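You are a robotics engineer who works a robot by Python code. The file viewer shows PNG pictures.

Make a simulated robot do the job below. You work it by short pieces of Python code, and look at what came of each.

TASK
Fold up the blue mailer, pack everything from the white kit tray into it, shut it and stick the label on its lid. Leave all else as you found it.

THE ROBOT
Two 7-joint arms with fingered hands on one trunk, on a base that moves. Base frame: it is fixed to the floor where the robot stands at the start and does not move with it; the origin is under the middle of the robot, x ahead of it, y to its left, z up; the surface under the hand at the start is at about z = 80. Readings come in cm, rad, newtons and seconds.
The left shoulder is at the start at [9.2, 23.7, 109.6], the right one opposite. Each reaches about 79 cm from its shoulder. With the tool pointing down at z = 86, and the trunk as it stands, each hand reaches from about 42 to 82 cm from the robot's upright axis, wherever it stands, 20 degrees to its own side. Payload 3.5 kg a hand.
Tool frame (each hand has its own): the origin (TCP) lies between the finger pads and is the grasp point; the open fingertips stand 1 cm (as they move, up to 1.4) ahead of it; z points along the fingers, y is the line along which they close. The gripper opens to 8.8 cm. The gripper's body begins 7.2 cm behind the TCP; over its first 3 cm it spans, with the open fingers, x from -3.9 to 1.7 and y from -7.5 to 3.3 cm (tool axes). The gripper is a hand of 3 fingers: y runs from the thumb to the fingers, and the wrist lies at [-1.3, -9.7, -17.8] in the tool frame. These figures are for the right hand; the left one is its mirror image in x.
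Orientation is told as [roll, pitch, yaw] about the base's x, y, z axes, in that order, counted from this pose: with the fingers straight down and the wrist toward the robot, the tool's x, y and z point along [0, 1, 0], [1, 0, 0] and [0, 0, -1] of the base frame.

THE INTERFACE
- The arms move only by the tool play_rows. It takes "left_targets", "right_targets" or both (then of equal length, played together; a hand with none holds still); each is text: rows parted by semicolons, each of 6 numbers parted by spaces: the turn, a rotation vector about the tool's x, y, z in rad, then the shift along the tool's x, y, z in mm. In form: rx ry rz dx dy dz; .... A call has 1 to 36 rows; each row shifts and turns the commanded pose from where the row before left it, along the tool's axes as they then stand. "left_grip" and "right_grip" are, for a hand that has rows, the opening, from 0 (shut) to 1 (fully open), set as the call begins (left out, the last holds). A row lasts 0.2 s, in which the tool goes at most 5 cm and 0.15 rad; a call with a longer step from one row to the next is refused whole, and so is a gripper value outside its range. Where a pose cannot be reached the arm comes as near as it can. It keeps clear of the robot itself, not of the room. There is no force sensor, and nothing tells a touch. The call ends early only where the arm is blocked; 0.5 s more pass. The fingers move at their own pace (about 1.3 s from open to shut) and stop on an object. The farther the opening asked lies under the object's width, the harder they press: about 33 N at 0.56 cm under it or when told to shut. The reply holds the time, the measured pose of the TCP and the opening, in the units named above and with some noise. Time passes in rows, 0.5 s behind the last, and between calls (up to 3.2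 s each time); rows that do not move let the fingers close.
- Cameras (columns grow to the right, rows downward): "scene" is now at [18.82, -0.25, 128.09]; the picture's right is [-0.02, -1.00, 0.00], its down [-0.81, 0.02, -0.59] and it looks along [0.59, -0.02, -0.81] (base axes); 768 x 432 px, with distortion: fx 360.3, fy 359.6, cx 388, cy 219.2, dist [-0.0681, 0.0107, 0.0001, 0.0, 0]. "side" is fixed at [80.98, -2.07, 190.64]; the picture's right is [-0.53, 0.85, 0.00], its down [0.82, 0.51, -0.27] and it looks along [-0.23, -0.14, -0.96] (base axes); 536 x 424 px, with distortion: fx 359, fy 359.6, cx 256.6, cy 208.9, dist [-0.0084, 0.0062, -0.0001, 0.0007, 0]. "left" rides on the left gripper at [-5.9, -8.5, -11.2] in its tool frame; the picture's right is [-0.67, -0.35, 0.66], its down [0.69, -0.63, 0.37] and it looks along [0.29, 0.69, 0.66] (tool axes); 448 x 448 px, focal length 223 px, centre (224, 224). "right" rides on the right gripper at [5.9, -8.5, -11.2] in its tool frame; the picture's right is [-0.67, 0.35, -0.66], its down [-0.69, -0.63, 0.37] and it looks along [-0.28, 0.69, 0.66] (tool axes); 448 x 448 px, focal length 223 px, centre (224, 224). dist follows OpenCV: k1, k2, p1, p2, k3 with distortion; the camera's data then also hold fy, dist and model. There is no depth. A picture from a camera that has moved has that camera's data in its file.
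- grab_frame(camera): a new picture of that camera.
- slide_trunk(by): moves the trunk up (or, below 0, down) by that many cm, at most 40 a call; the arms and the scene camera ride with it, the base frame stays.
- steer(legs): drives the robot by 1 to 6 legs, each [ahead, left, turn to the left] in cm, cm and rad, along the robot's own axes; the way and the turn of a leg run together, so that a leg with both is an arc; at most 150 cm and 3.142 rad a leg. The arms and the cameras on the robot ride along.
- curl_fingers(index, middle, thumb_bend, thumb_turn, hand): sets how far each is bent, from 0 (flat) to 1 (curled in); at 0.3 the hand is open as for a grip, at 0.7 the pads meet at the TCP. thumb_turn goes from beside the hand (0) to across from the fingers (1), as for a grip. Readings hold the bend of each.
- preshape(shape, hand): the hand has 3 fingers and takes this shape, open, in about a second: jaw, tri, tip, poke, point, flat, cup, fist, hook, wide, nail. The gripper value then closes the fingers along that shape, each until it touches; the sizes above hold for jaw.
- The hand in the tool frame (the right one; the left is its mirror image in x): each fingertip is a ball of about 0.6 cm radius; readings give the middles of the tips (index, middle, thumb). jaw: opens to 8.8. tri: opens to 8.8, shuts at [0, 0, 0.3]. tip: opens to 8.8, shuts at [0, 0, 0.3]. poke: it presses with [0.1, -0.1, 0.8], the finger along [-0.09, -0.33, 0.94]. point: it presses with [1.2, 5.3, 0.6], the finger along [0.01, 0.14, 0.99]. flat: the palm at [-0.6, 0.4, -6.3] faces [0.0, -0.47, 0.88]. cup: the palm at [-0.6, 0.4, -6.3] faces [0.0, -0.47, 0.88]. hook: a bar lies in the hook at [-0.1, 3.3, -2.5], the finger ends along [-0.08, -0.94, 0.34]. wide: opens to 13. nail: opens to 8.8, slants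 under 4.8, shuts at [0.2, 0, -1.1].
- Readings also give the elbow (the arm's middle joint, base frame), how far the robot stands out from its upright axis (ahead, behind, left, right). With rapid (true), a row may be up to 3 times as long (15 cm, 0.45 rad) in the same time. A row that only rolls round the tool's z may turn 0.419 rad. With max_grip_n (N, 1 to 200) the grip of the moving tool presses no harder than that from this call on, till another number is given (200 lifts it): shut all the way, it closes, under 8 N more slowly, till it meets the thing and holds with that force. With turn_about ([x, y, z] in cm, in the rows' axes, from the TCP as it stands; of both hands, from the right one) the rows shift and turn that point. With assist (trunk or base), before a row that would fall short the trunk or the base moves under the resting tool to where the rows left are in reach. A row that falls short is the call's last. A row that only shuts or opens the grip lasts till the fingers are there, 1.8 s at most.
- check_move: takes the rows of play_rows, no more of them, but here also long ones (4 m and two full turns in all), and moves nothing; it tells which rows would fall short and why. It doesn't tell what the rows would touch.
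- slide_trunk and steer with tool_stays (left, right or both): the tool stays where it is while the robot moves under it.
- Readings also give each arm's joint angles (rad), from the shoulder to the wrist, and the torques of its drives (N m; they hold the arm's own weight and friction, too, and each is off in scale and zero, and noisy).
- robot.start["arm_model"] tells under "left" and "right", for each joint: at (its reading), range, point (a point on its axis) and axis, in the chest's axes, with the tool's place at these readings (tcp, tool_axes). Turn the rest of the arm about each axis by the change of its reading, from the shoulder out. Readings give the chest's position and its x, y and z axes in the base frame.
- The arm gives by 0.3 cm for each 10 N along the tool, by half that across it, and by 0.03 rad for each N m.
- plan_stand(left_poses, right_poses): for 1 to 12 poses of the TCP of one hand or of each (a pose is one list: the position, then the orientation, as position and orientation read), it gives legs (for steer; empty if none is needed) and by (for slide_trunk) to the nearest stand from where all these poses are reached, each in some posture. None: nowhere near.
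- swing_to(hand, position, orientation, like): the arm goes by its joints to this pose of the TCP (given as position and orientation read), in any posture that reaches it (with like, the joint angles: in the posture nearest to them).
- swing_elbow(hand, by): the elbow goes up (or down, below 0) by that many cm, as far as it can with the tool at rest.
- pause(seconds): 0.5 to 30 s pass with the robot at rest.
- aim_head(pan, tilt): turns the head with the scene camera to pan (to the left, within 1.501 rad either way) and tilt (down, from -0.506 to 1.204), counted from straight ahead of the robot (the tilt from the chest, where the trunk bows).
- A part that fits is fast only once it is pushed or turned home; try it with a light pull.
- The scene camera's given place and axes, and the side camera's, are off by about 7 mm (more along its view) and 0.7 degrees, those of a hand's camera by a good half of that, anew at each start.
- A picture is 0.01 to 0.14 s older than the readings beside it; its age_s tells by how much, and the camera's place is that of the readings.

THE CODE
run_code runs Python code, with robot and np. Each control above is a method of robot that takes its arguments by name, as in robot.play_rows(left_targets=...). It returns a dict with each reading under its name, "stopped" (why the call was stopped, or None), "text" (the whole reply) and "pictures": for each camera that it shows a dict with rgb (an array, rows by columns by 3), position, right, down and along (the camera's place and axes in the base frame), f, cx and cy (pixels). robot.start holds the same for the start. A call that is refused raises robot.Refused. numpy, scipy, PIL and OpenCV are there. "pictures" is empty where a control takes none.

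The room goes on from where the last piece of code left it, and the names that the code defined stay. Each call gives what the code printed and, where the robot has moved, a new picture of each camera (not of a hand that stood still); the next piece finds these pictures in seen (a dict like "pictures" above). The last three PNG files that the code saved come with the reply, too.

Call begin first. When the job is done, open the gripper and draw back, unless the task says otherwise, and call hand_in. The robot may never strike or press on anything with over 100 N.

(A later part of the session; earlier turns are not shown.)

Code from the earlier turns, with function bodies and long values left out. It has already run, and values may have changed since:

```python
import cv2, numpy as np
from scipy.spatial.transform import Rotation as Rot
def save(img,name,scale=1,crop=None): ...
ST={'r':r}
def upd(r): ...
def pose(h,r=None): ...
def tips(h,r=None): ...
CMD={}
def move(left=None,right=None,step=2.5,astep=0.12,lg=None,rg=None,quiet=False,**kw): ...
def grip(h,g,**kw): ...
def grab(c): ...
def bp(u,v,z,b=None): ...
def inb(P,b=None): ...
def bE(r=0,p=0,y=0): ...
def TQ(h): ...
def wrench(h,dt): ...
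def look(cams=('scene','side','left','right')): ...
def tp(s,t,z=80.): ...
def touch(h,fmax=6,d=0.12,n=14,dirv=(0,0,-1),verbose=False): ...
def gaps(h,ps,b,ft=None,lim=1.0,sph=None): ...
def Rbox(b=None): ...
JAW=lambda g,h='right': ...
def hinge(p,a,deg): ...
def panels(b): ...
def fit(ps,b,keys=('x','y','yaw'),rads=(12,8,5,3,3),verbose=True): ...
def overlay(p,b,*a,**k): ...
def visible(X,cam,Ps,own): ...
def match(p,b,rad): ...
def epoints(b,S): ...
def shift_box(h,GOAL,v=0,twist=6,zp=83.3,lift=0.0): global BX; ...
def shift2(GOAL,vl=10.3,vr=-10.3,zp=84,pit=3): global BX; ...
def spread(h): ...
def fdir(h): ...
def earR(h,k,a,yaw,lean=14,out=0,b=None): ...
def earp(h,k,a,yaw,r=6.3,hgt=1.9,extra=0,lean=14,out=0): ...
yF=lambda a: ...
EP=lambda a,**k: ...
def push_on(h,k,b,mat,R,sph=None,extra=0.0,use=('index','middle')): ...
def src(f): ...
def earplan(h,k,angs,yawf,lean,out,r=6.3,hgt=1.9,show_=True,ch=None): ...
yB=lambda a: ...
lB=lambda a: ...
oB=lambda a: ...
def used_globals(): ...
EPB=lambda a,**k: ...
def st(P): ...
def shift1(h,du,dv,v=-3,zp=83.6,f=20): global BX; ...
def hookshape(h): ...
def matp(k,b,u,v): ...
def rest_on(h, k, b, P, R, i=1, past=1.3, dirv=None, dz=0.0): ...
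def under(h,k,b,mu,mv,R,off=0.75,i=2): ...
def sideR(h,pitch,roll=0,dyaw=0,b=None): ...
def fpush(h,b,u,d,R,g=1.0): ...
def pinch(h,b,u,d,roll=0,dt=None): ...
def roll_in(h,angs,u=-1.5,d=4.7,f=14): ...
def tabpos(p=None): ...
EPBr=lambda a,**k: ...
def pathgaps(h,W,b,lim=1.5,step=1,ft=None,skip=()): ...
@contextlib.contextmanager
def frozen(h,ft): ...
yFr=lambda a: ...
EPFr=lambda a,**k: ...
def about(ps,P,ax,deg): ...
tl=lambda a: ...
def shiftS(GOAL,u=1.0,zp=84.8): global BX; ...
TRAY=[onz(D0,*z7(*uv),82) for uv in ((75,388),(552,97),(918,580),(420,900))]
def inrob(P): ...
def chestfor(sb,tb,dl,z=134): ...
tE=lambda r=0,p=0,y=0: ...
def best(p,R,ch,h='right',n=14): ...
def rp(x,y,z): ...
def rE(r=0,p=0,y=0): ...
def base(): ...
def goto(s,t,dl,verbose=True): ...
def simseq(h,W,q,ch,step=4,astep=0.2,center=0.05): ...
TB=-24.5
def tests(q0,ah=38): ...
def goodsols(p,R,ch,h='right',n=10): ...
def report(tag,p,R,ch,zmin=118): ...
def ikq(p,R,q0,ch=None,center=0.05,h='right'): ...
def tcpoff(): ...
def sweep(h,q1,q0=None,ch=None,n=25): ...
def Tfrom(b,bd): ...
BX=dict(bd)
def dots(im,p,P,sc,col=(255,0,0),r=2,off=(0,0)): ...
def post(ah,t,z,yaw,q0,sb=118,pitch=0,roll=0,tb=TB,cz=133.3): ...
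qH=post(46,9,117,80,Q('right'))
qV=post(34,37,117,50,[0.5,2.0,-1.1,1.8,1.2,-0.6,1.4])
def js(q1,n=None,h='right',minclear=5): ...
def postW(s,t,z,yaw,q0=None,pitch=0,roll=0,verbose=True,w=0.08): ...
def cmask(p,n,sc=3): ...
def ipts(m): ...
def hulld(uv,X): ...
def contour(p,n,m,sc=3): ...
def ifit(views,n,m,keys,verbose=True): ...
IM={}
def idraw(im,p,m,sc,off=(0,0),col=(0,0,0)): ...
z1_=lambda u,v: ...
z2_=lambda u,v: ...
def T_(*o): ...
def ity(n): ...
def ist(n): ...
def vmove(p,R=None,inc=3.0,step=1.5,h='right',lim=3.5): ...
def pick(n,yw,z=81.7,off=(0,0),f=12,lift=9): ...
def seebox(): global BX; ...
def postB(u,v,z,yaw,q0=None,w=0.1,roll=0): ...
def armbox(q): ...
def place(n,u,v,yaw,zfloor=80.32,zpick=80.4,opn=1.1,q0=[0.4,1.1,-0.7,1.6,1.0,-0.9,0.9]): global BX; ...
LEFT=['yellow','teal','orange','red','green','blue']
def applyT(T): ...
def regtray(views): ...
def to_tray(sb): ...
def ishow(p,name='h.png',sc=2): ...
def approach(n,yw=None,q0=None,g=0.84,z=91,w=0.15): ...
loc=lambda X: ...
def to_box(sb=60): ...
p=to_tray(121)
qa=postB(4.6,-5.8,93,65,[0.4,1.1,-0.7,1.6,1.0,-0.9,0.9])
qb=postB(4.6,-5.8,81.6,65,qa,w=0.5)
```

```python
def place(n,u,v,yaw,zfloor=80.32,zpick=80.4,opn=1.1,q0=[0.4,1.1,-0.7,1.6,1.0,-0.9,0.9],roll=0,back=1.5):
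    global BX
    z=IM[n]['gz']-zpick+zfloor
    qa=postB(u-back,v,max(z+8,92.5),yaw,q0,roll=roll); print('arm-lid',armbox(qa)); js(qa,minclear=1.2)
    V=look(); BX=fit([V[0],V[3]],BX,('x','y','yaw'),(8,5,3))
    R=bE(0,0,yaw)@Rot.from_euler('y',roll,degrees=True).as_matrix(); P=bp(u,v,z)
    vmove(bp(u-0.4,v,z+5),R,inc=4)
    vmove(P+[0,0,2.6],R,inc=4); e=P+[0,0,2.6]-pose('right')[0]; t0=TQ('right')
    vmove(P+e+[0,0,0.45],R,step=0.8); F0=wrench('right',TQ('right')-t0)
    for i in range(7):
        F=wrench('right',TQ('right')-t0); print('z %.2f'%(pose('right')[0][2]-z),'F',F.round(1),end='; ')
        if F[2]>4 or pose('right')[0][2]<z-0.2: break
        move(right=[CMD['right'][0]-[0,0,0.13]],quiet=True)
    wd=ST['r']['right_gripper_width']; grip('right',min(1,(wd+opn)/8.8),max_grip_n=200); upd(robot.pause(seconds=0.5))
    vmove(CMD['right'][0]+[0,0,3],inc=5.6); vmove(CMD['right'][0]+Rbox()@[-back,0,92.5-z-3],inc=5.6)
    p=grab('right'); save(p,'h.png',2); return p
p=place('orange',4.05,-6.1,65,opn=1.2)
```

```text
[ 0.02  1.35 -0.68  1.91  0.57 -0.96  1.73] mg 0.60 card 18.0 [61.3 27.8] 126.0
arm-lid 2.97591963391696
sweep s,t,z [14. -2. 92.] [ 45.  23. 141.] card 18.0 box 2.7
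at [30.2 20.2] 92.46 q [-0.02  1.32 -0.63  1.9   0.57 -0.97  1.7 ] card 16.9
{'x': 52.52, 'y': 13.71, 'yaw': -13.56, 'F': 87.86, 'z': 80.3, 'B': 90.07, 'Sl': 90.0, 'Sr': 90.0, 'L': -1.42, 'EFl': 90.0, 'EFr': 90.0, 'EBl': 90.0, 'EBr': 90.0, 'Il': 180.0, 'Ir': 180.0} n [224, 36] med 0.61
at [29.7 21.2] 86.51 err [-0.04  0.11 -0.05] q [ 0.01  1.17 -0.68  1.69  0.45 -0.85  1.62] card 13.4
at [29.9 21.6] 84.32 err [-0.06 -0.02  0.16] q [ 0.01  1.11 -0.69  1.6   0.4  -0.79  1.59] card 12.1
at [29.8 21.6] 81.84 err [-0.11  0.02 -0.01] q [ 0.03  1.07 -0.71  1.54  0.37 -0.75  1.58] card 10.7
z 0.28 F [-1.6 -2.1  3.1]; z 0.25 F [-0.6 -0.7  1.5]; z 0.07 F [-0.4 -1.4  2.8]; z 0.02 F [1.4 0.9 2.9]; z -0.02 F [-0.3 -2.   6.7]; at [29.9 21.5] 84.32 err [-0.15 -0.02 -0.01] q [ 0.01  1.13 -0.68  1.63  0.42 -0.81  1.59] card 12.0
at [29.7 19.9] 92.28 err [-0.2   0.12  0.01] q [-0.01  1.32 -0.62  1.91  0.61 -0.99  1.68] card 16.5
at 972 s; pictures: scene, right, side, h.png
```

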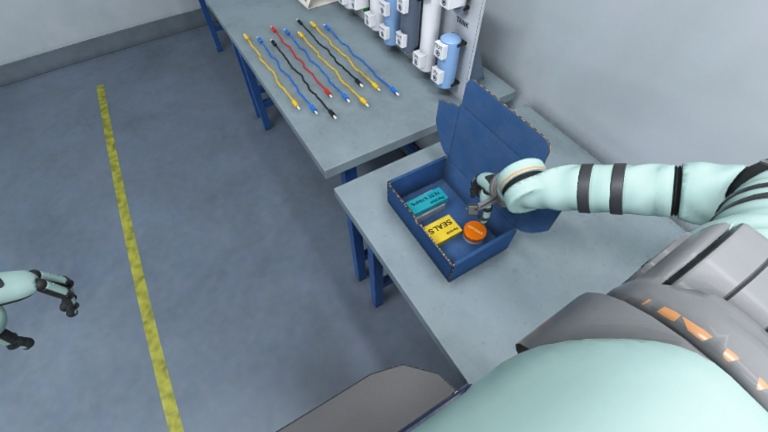

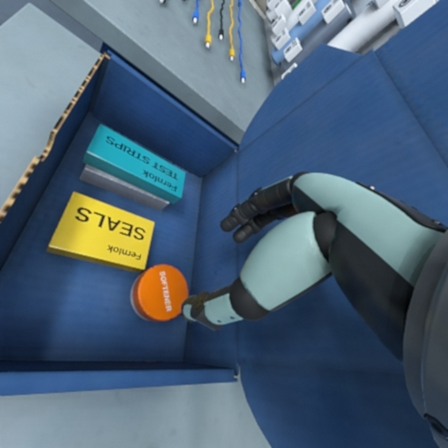

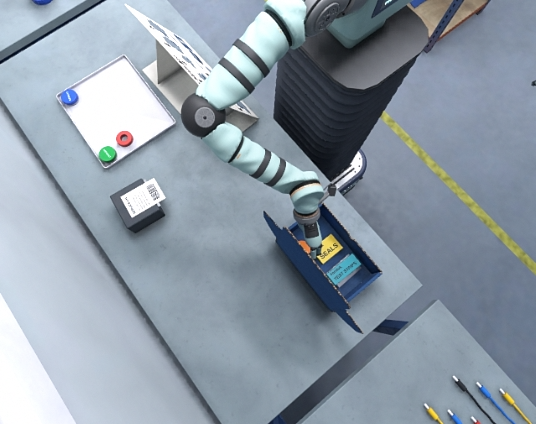

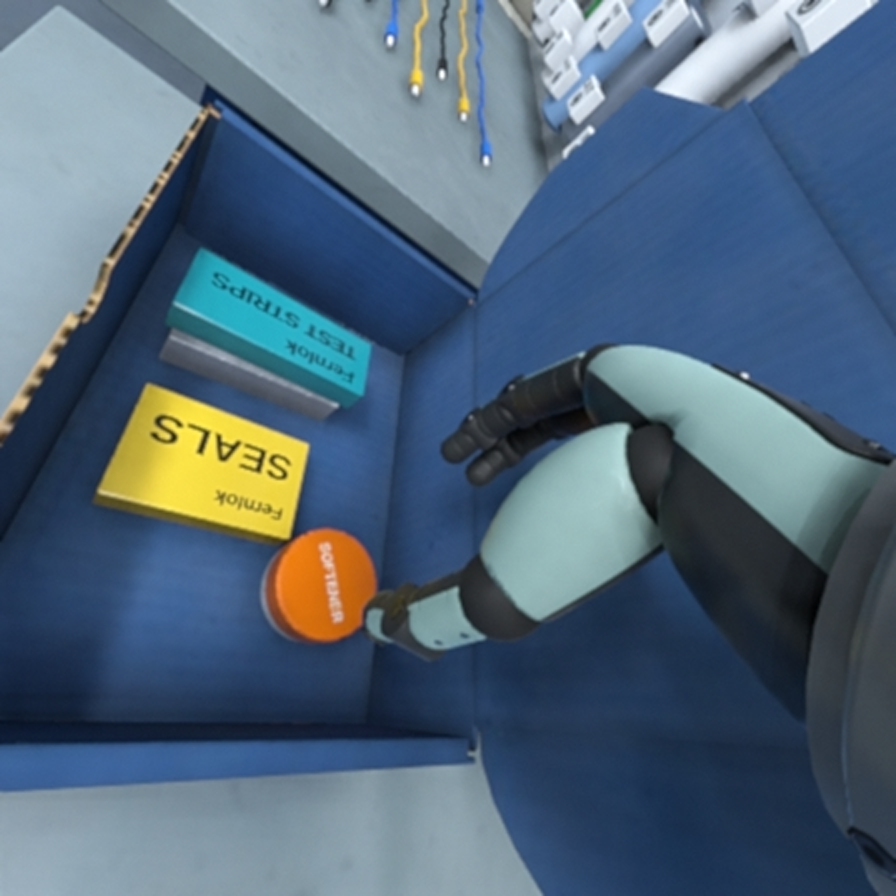

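```python
p=to_tray(113); VW=[p]
yw=approach('red',yw=40,q0=[0.1,1.6,-1.4,1.4,1.7,0.4,0.5],g=0.78,z=90.5)
pick('red',40,z=81.55,off=(0.2,0)); LEFT.remove('red')
```

```text
sweep s,t,z [14. -2. 92.] [ 45.  24. 140.] card 16.5 box 2.5
at [19.   7.8] 116.74 q [ 0.7   1.36 -0.56  2.07  1.47 -1.61  1.49] card 25.1
base [ 94.98 -25.24  90.39]
sweep s,t,z [ 44.  -2. 113.] [ 74.  41. 140.] card 16.8 box 13.9
at [60.  36.4] 116.58 q [ 0.55  2.13 -1.04  1.84  1.57 -0.69  1.2 ] card 22.1
base [113.31 -24.58  90.22]
sweep s,t,z [ 75.  24. 102.] [122.  49. 140.] card 14.1 box 38.2
at [108.1  45.3] 103.14 q [ 0.14  2.1  -1.85  1.68  1.32  0.76  0.54] card 14.7
reg n 3 shift [0.93 1.17] yaw 0.99 res 0.3
base [113.37 -25.4   89.23]
red {'x': 62.39, 'y': -61.2, 'r': 2.6, 'h': 1.4} [95.6 43.9] views 1 med 0.30
[ 0.64  1.69 -2.03  1.49  2.42  0.44 -0.09] mg 0.44 card 11.4 [108.2  28.5] 135.0
[ 0.46  1.38 -1.99  1.16  2.29  0.48  0.14] mg 0.57 card 8.2 [106.   27.3] 126.0
sweep s,t,z [92. 31. 90.] [123.  51. 126.] card 11.4 box 53.0
at [95.5 43.9] 90.4 q [ 0.59  1.7  -1.97  1.5   2.45  0.43 -0.13] card 11.3
red {'x': 62.47, 'y': -61.57, 'r': 2.6, 'h': 1.4} [96.  44.1] views 2 med 0.58
red {'x': 62.48, 'y': -61.61, 'r': 2.6, 'h': 1.4} [96.  44.1] views 1 med 0.41
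at [95.8 43.8] 84.19 err [-0.08  0.06  0.04] q [ 0.46  1.49 -1.92  1.28  2.34  0.46  0.02] card 9.4
at [95.9 44. ] 81.51 err [-0.08 -0.04 -0.01] q [ 0.42  1.39 -1.92  1.16  2.28  0.46  0.12] card 8.2
F [-4.3  -1.37  6.27] tips z [81.19 81.18 81.36]
width 4.65 [[0.63, 2.92, 0.39], [-0.99, 2.96, 0.39], [-0.05, -3.14, 0.27]]
at [95.9 43.9] 90.54 err [-0.18 -0.03  0.02] q [ 0.59  1.7  -1.98  1.49  2.42  0.43 -0.1 ] card 11.5
width 4.63
at 997 s; pictures: scene, right, left, side, h.png
```

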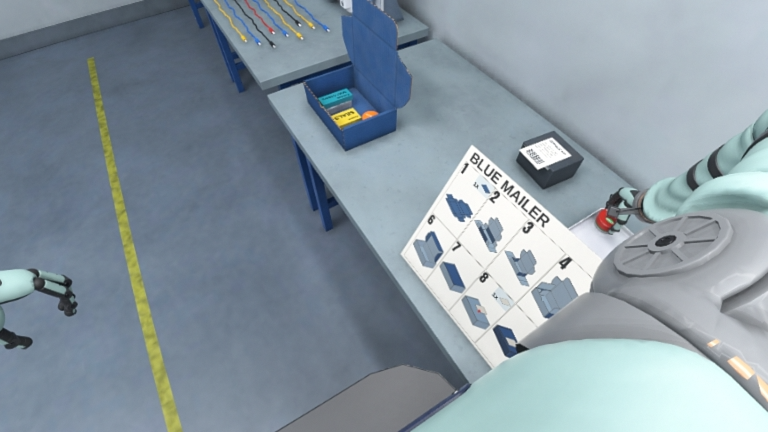

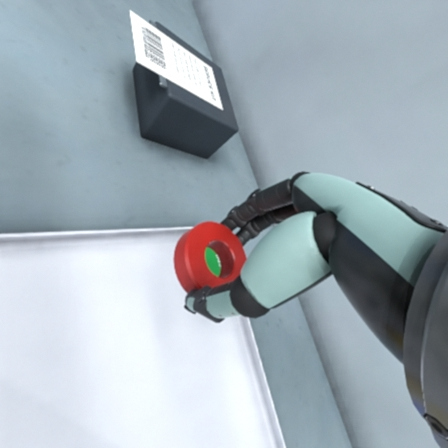

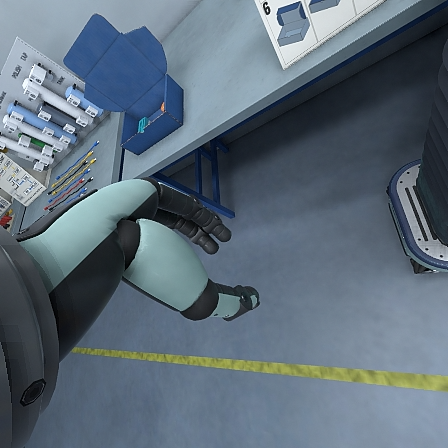

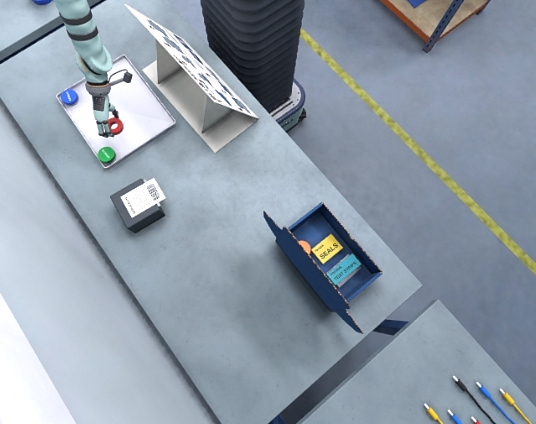

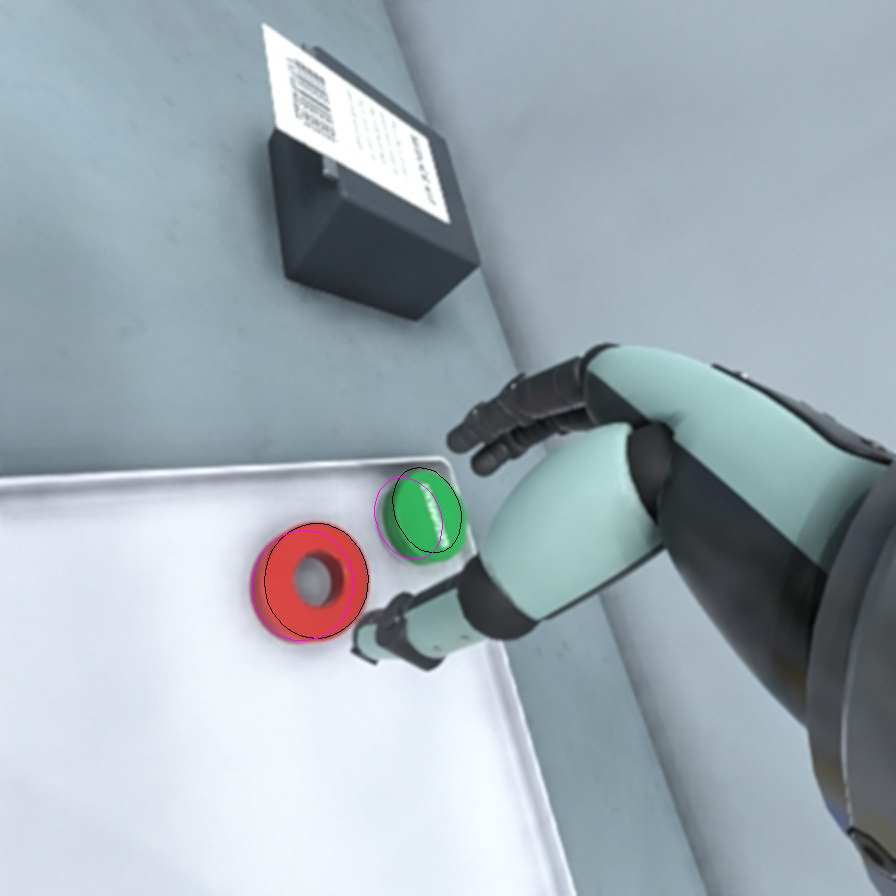

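```python
V=to_box(63)
Rr=bE(0,0,70)@Rot.from_euler('y',-5,degrees=True).as_matrix()
print(gaps('right',(bp(4.7,0.9,81.6),Rr),BX,JAW(0.66),lim=1.2), inb(bp(4.7,0.9,81.6)+Rr@[-1.3,-9.7,-17.8]))
p=place('red',4.7,0.9,70,zfloor=80.5,zpick=80.42,opn=1.1,roll=-5)
```

```text
sweep s,t,z [90. 29. 90.] [110.  49. 127.] card 11.3 box 51.0
at [93.9 41.8] 103.83 q [ 0.09  2.12 -1.3   1.8   2.31  0.22 -0.04] card 12.5
sweep s,t,z [ 77.  24. 103.] [108.  46. 140.] card 12.9 box 39.3
at [79.8 36.3] 116.22 q [ 0.58  2.12 -1.06  1.85  1.55 -0.7   1.23] card 19.2
base [ 94.48 -25.78  90.15]
sweep s,t,z [ 43.  -2. 112.] [ 73.  40. 139.] card 17.3 box 13.0
at [48.5  8. ] 116.06 q [ 0.67  1.35 -0.54  2.06  1.45 -1.6   1.47] card 18.5
base [ 62.74 -25.68  90.09]
{'x': 51.51, 'y': 14.88, 'yaw': -12.4, 'F': 87.86, 'z': 80.3, 'B': 90.07, 'Sl': 90.0, 'Sr': 90.0, 'L': -1.42, 'EFl': 90.0, 'EFr': 90.0, 'EBl': 90.0, 'EBr': 90.0, 'Il': 180.0, 'Ir': 180.0} n [226, 97] med 0.67
box [23.8 17.6] base [ 62.7  -25.4   89.82] w 4.54
{'index/floor': 0.6, 'indextip/floor': 0.2, 'middle/floor': 0.7, 'middletip/floor': 0.4, 'thumb/floor': 0.9, 'thumbtip/floor': 0.3, 'middle/B': 0.6, 'middletip/B': 1.0, 'index/table': 1.1, 'indextip/table': 0.7, 'middle/table': 1.2, 'middletip/table': 0.8, 'thumbtip/table': 0.8} [ 1.14 -8.13 99.45]
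[ 0.16  1.27 -0.67  1.79  0.71 -1.02  1.47] mg 0.72 card 18.5 [56.1 26.6] 123.0
arm-lid 2.8346630683142244
sweep s,t,z [11. -2. 92.] [ 37.  23. 139.] card 18.5 box 2.8
at [23.1 21. ] 92.65 q [ 0.13  1.25 -0.63  1.78  0.71 -1.03  1.44] card 17.8
{'x': 51.5, 'y': 14.92, 'yaw': -12.36, 'F': 87.86, 'z': 80.3, 'B': 90.07, 'Sl': 90.0, 'Sr': 90.0, 'L': -1.42, 'EFl': 90.0, 'EFr': 90.0, 'EBl': 90.0, 'EBr': 90.0, 'Il': 180.0, 'Ir': 180.0} n [218, 41] med 0.59
at [22.8 21.7] 86.55 err [-0.09  0.11 -0.04] q [ 0.14  1.11 -0.68  1.58  0.57 -0.88  1.36] card 15.6
at [22.8 22.2] 84.25 err [-0.07  0.07  0.06] q [ 0.16  1.07 -0.72  1.5   0.52 -0.82  1.36] card 15.2
at [22.7 22.2] 81.95 err [-0.05  0.19 -0.03] q [ 0.17  1.02 -0.73  1.41  0.47 -0.77  1.34] card 14.5
z 0.36 F [-0.4  0.8 -0.7]; z 0.18 F [-0.8 -0.2  2.1]; z 0.10 F [ 0.4  1.2 -0.8]; z -0.09 F [-1.  -1.8  3.7]; z -0.13 F [0.7 1.  2.1]; z -0.07 F [ 1.6 -0.   4.9]; at [22.8 22.3] 84.19 err [ 0.02  0.15 -0.14] q [ 0.16  1.07 -0.71  1.49  0.53 -0.82  1.35] card 14.9
at [23.  20.8] 92.01 err [-0.07 -0.03 -0.23] q [ 0.15  1.24 -0.65  1.77  0.7  -1.03  1.44] card 17.8
at 1024 s; pictures: scene, right, left, side, h.png
```

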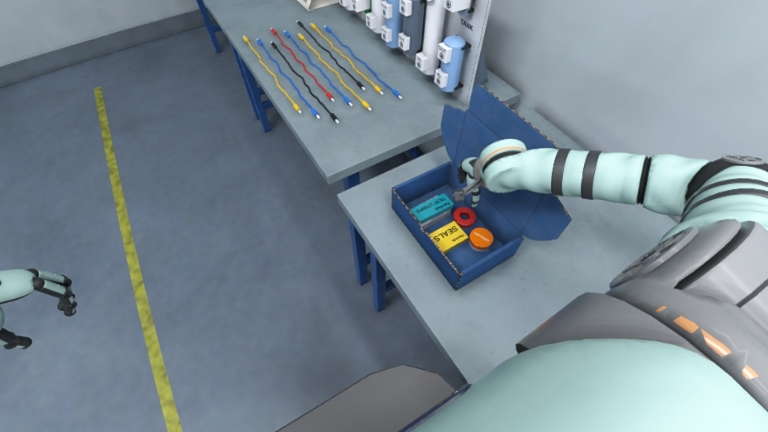

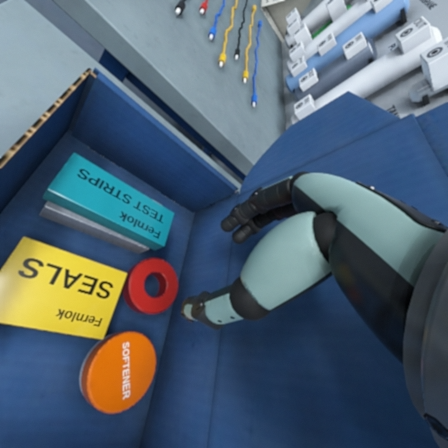

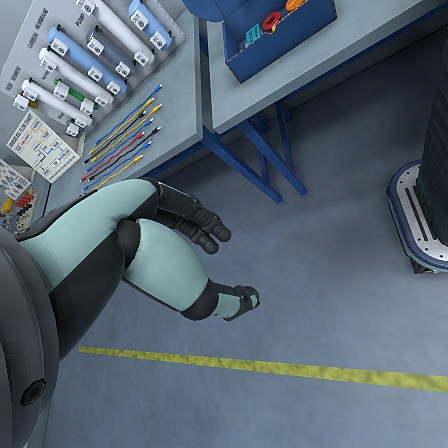

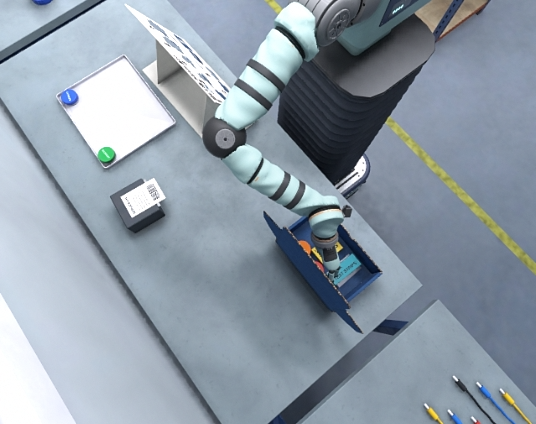

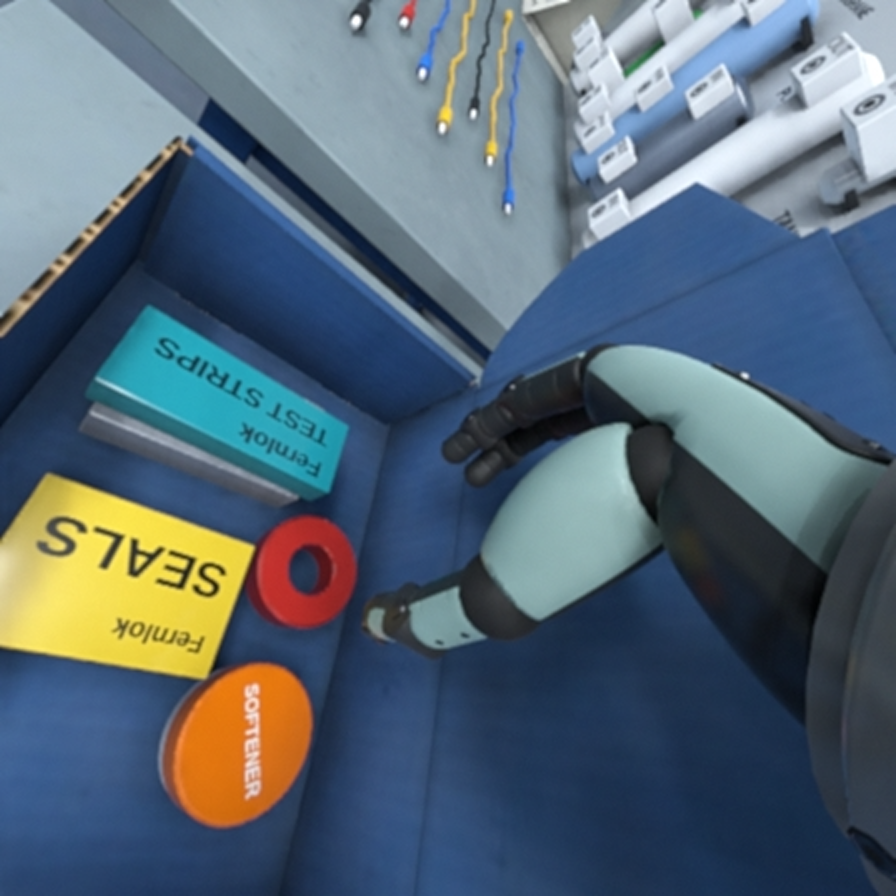

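```python
p=to_tray(108); VW=[p]; ishow(p)
print(TRAY)
```

```text
sweep s,t,z [11. -2. 92.] [ 37.  24. 140.] card 17.8 box 2.5
at [16.4  7.9] 116.26 q [ 0.69  1.35 -0.56  2.06  1.46 -1.61  1.48] card 26.3
base [ 94.89 -25.92  90.5 ]
sweep s,t,z [ 44.  -2. 112.] [ 74.  40. 140.] card 16.6 box 13.7
at [60.2 35.7] 116.07 q [ 0.62  2.11 -1.1   1.85  1.54 -0.71  1.22] card 21.5
base [108.6  -24.5   90.16]
sweep s,t,z [ 70.  24. 100.] [122.  49. 139.] card 13.9 box 34.2
at [107.7  44.8] 103.07 q [ 0.1   2.06 -1.96  1.67  1.3   0.94  0.45] card 14.3
reg n 2 shift [1.03 1.28] yaw -0.16 res 0.19
base [110.25 -25.23  90.32]
[array([ 67.4 , -88.98,  82.  ]), array([ 40.37, -82.85,  82.  ]), array([ 48.39, -49.46,  82.  ]), array([ 75.25, -56.  ,  82.  ])]
at 1038 s; pictures: scene, right, left, side, h.png
```

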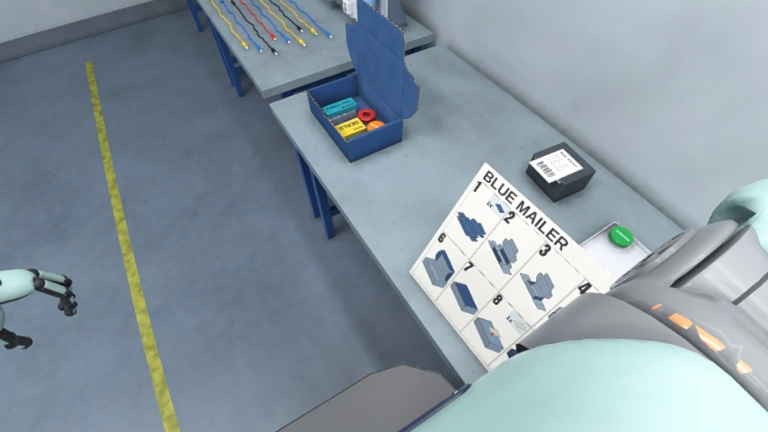

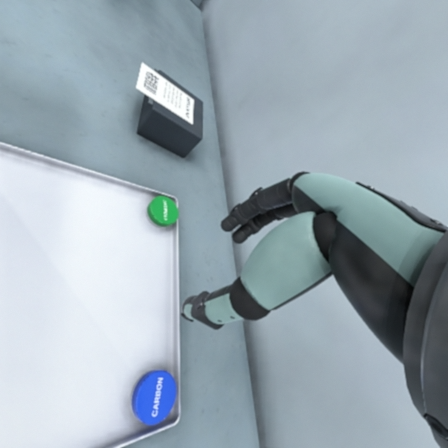

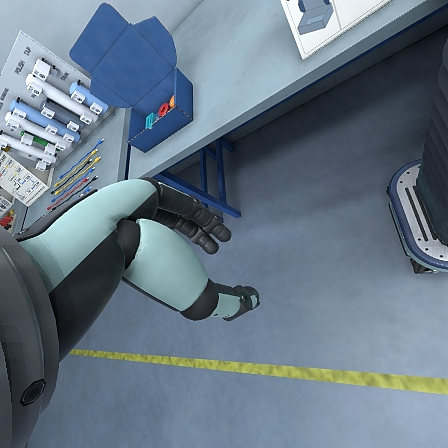

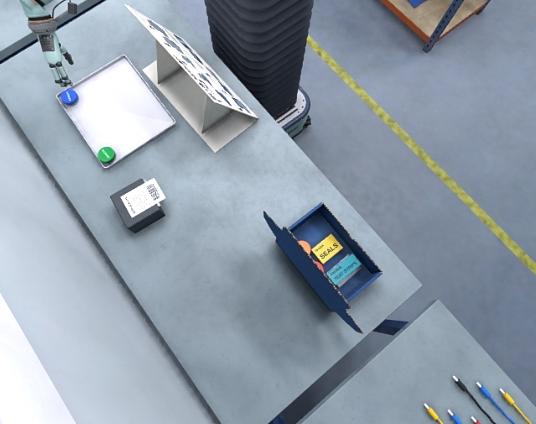

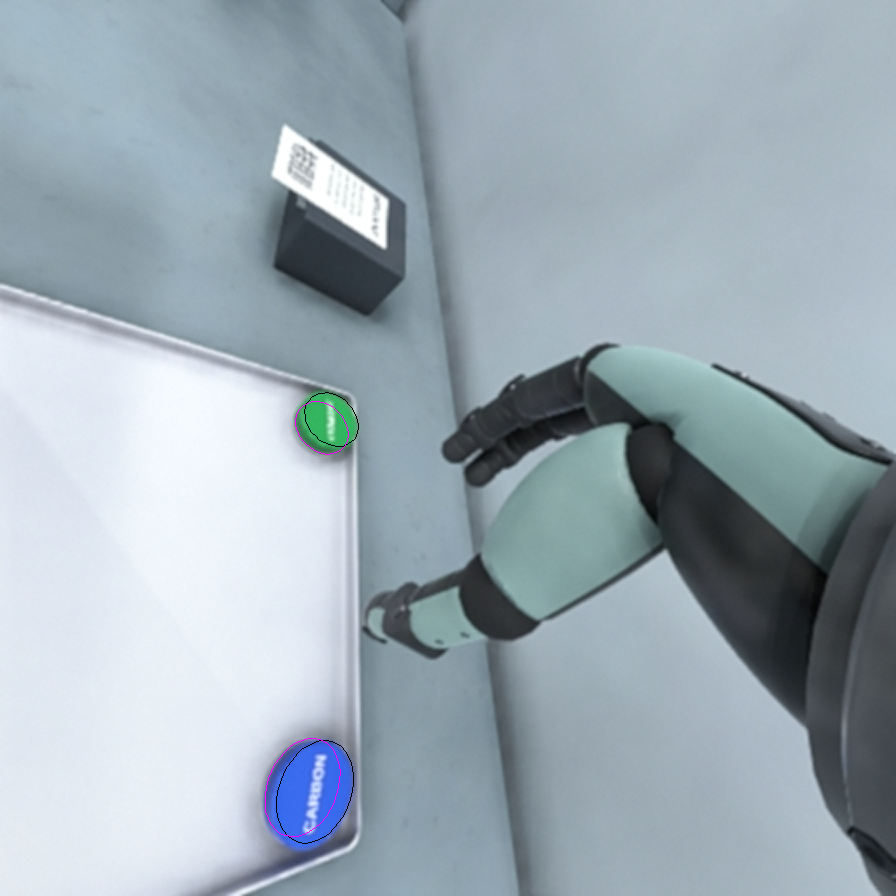

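```python
yw=approach('green',yw=45,q0=[0.1,1.6,-1.4,1.4,1.6,0.4,0.6],g=0.0,z=90.5)
print(ST['r']['right_fingertips']); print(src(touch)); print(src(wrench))
```

```text
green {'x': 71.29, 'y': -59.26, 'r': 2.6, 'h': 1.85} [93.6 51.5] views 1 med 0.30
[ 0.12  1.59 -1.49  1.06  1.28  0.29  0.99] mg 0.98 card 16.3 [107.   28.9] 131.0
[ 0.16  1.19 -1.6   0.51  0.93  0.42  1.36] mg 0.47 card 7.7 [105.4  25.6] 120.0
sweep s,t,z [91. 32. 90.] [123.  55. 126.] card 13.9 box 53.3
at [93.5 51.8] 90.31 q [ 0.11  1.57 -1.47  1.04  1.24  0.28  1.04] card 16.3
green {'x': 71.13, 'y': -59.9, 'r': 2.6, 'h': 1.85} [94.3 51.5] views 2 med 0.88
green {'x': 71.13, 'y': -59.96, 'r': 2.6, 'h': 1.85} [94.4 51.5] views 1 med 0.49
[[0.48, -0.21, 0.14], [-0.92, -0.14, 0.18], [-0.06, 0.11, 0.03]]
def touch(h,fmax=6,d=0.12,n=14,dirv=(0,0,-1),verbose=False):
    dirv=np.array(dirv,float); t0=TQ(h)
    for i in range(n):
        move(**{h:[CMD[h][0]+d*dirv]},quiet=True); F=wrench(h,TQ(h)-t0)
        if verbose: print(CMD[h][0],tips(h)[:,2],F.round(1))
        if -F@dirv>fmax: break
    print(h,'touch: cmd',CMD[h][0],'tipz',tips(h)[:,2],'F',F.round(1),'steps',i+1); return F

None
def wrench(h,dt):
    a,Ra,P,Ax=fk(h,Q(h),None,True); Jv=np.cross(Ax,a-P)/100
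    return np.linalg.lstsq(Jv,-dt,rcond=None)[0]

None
at 1044 s; pictures: scene, right, side, h.png
```

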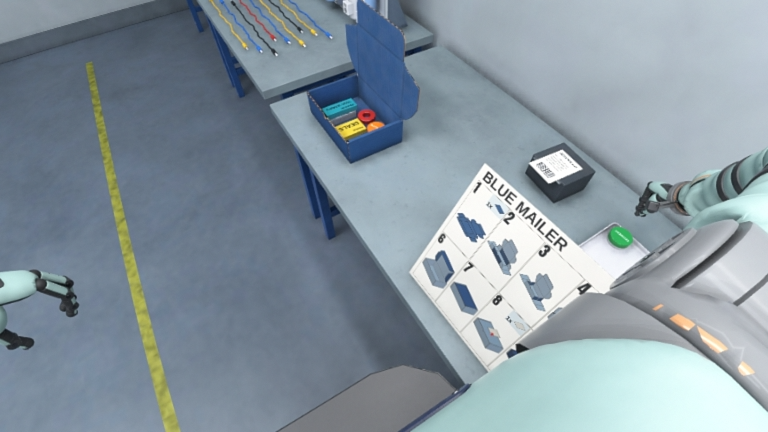

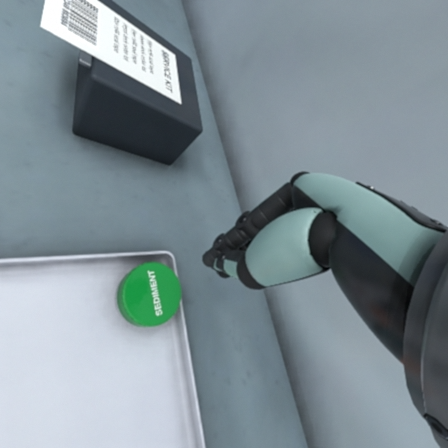

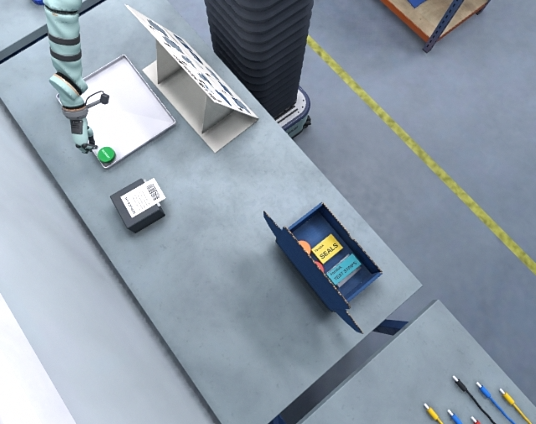

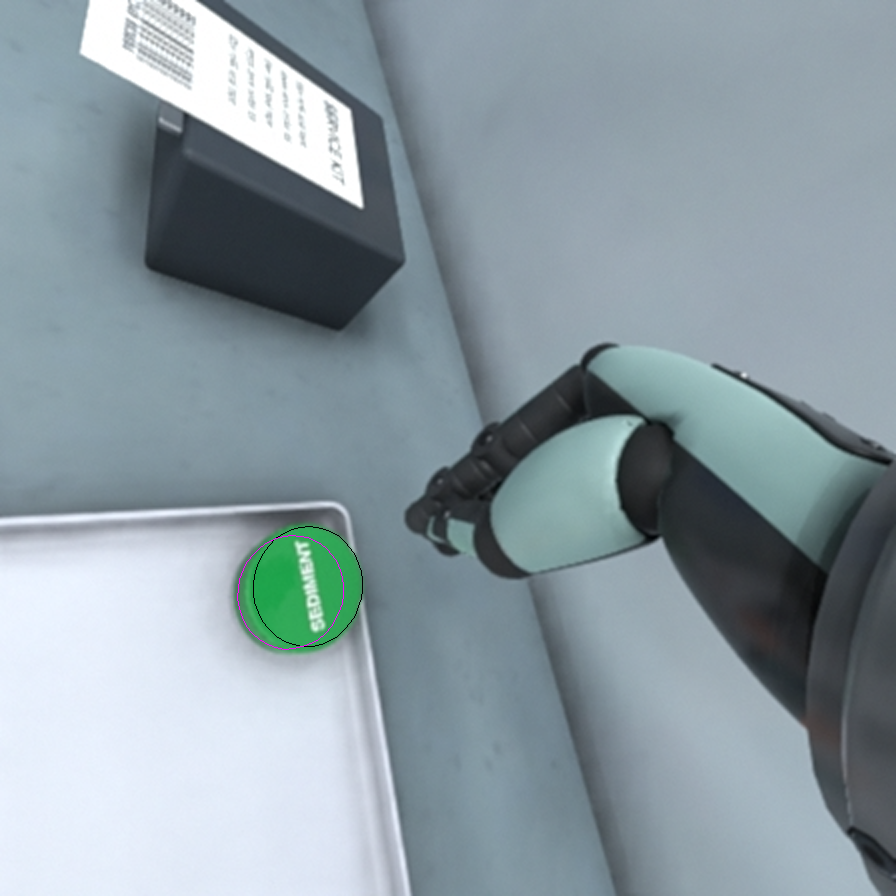

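```python
R=tE(0,0,45); P=np.array([IM['green']['x'],IM['green']['y'],84.2])+R@[0.15,0.1,0]
vmove(P,R)
F=touch('right',fmax=3.5,d=0.1,n=16,verbose=True)
p=grab('right'); ishow(p)
```

```text
at [94.1 51.2] 84.33 err [-0.29  0.05  0.13] q [ 0.11  1.36 -1.51  0.79  1.15  0.35  1.1 ] card 11.7
[ 71.14 -59.72  84.1 ] [84.15 84.1  84.26] [-4.5 -0.9  5. ]
right touch: cmd [ 71.14 -59.72  84.1 ] tipz [84.15 84.1  84.26] F [-4.5 -0.9  5. ] steps 1
at 1048 s; pictures: scene, right, side, h.png
```

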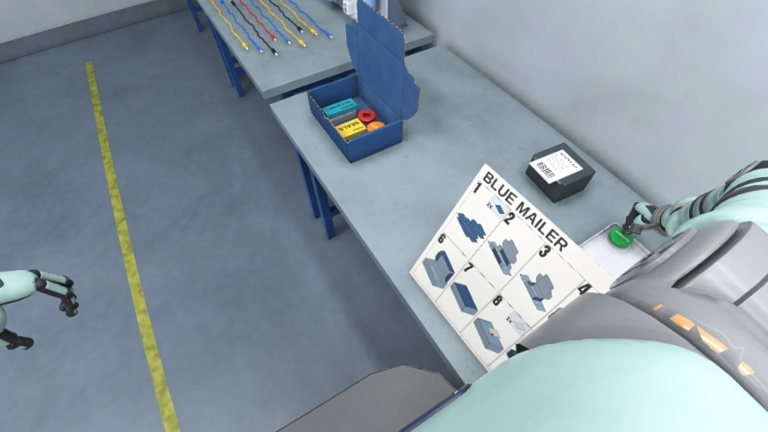

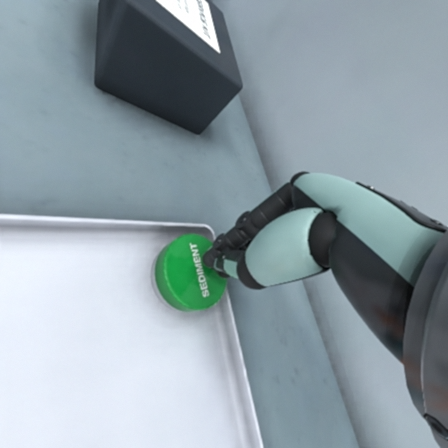

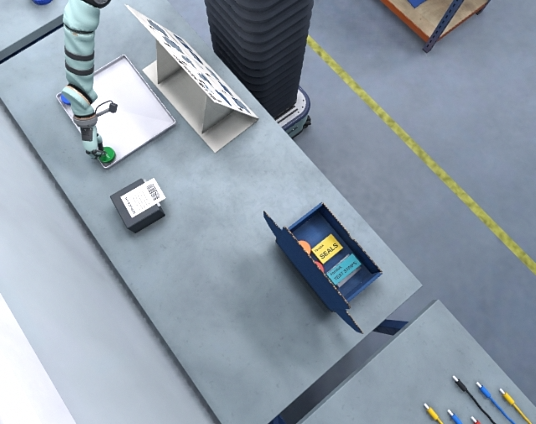

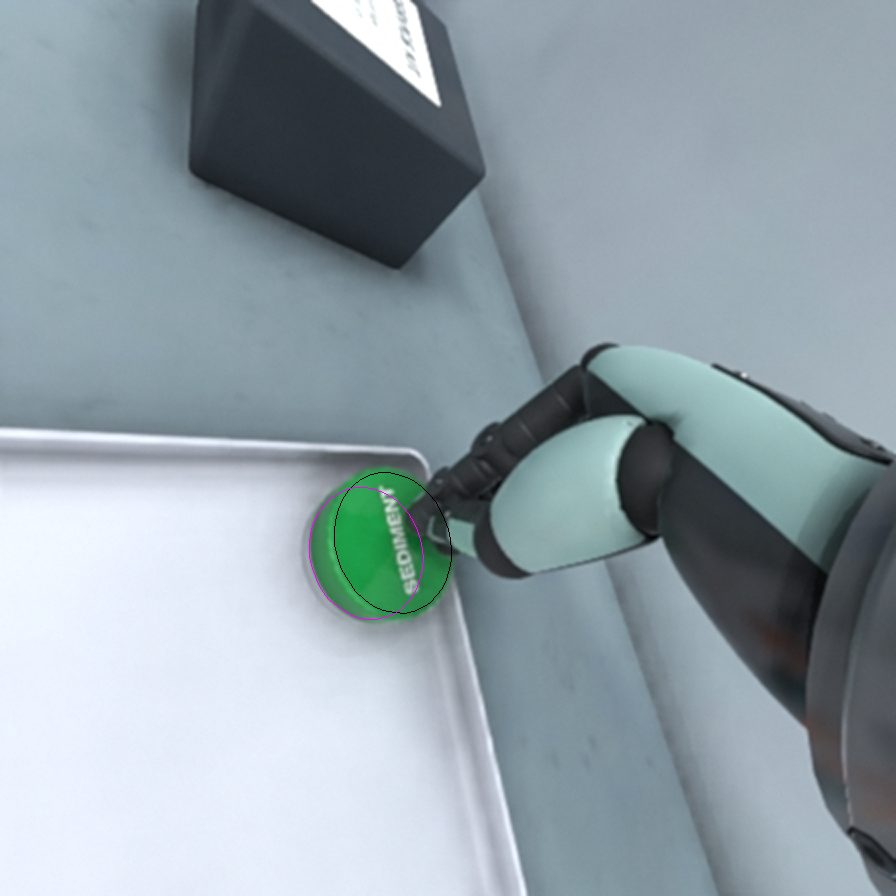

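```python
t0=TQ('right')
for i in range(18):
    move(right=[CMD['right'][0]-[0,0,0.11]],quiet=True); F=wrench('right',TQ('right')-t0)
    print('%.2f %.2f'%(CMD['right'][0][2],pose('right')[0][2]),tips('right')[:,2],F.round(1))
    if F[2]>4 and tips('right')[:,2].min()<83.4: break
p=grab('right'); ishow(p)
```

```text
83.99 84.13 [83.99 83.94 84.1 ] [ 2.9  0.9 -2.5]
83.88 84.04 [83.9  83.85 84.01] [ 2.1  0.6 -2.5]
83.77 83.91 [83.77 83.72 83.88] [ 0.8  0.3 -1. ]
83.66 83.84 [83.7  83.65 83.81] [-0.4 -0.1  0.1]
83.55 83.72 [83.58 83.53 83.69] [ 1.   0.3 -0.8]
83.44 83.51 [83.37 83.32 83.48] [-0.2 -0.   0.1]
83.33 83.39 [83.25 83.2  83.36] [ 4.9  0.8 -4.7]
83.22 83.38 [83.24 83.19 83.35] [-0.4  0.1  2.5]
83.11 83.38 [83.24 83.2  83.35] [ 5.9  0.1 -0.7]
83.00 83.37 [83.23 83.19 83.34] [-1.  -0.   6.3]
at 1052 s; pictures: scene, right, side, h.png
```

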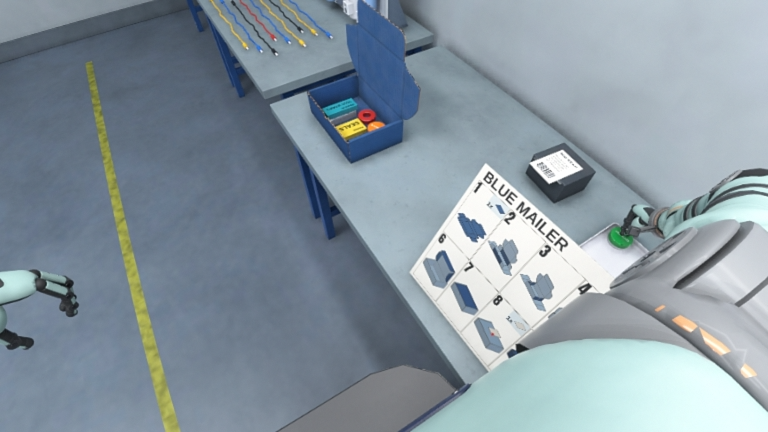

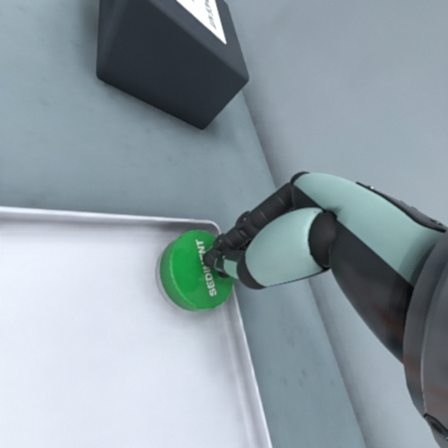

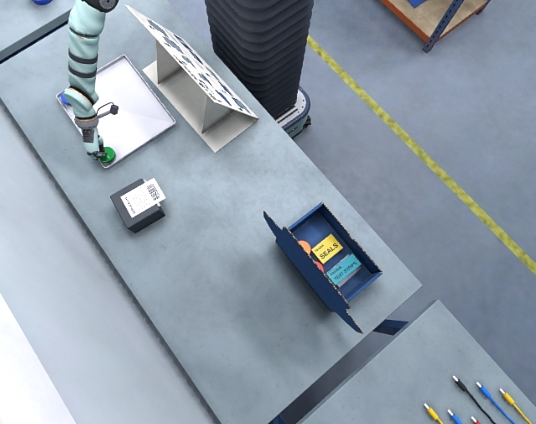

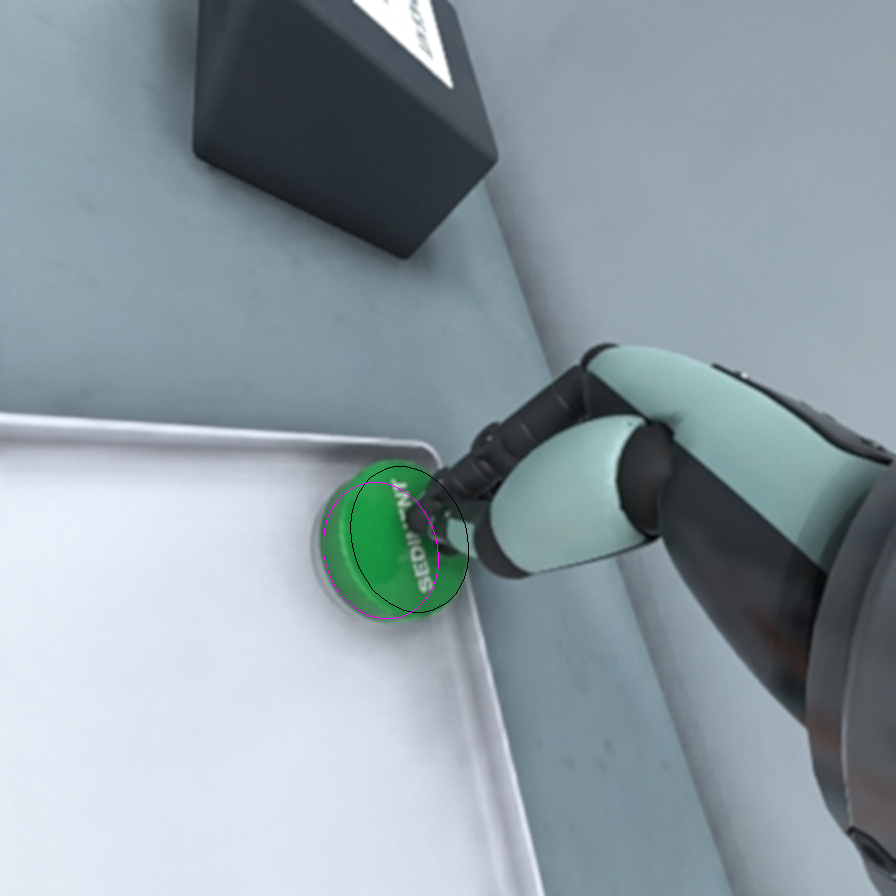

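```python
S0=grab('side'); C0=grab('scene')
dv=(tp(1,-1,0)-tp(0,0,0))/np.sqrt(2)
move(right=[CMD['right'][0]+[0,0,0.06]+dv*1.5],step=0.4,quiet=True); print(pose('right')[0],CMD['right'][0],wrench('right',TQ('right')-t0))
p=grab('right'); ishow(p); S1=grab('side')
save(np.hstack([cv2.resize(x['rgb'][40:180,40:190],None,fx=4,fy=4,interpolation=cv2.INTER_CUBIC) for x in (S0,S1)]),'s.png')
```

```text
[ 69.71 -60.64  83.3 ] [ 69.87 -60.53  83.06] [ 5.    2.04 -1.62]
at 1053 s; pictures: scene, right, side, h.png, s.png
```

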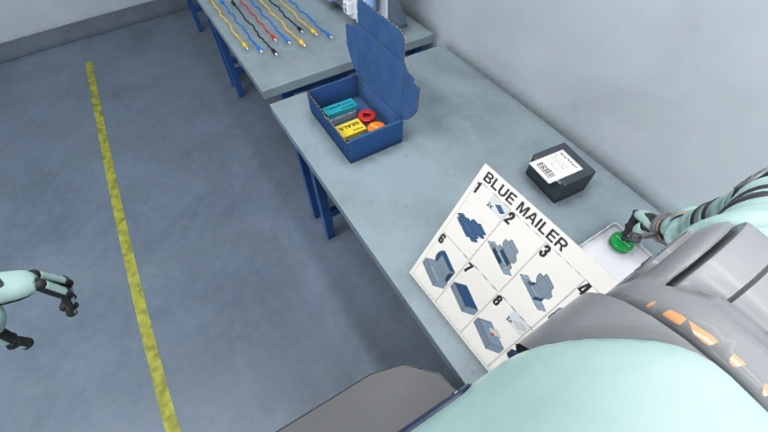

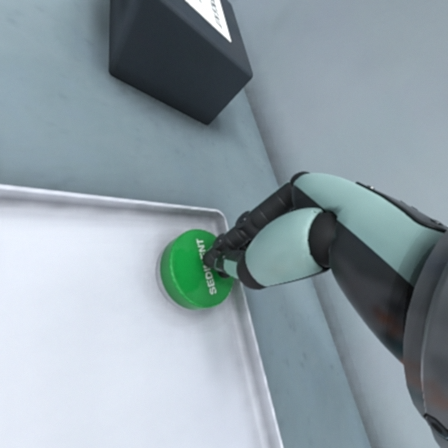

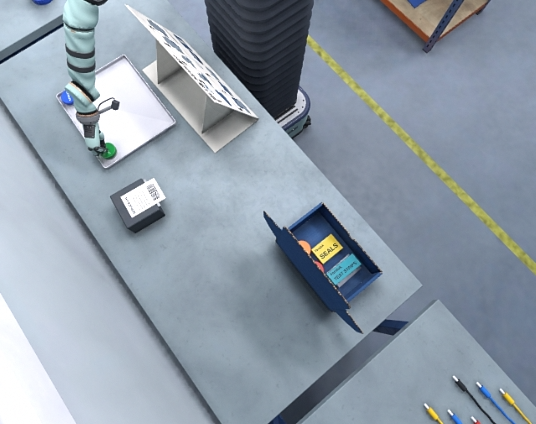

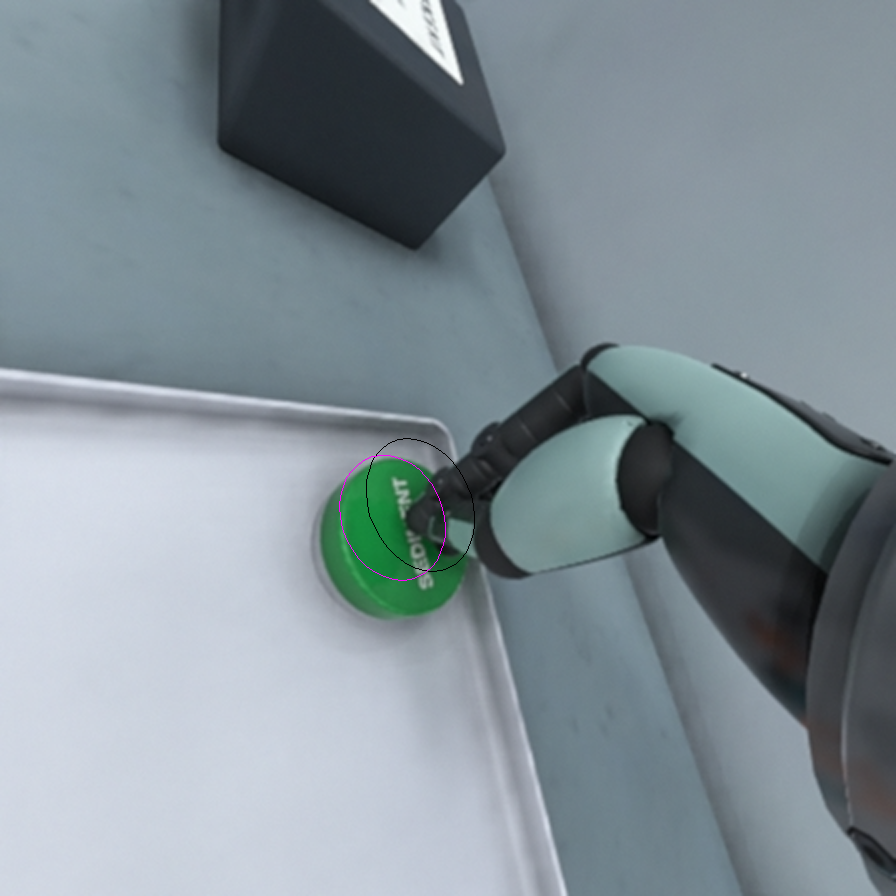

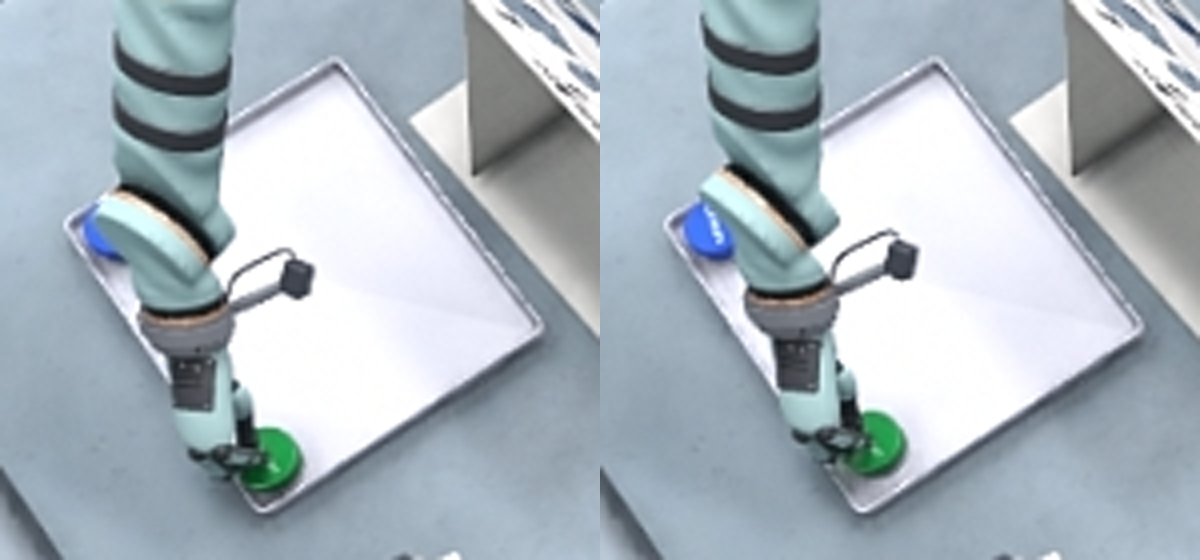

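```python
move(right=[CMD['right'][0]+dv*3.5],step=0.5,quiet=True); print(pose('right')[0],CMD['right'][0])
IM['green']['x']+=5*dv[0]; IM['green']['y']+=5*dv[1]; IM['green']['h']=2.05
vmove(CMD['right'][0]+[0,0,6],step=1.0)
grip('right',0.8,max_grip_n=200); upd(robot.pause(seconds=0.6))
p=grab('right'); IM['green']=ifit([p],'green',IM['green'],('x','y')); ishow(p)
```

```text
[ 66.81 -62.49  83.48] [ 66.93 -62.43  83.06]
at [97.9 47.8] 89.08 err [-0.22 -0.21  0.02] q [-0.2   1.62 -1.19  1.27  1.75  0.36  0.41] card 14.1
green {'x': 68.02, 'y': -61.83, 'r': 2.6, 'h': 2.05} [96.9 48.9] views 1 med 0.75
at 1059 s; pictures: scene, right, side, h.png
```

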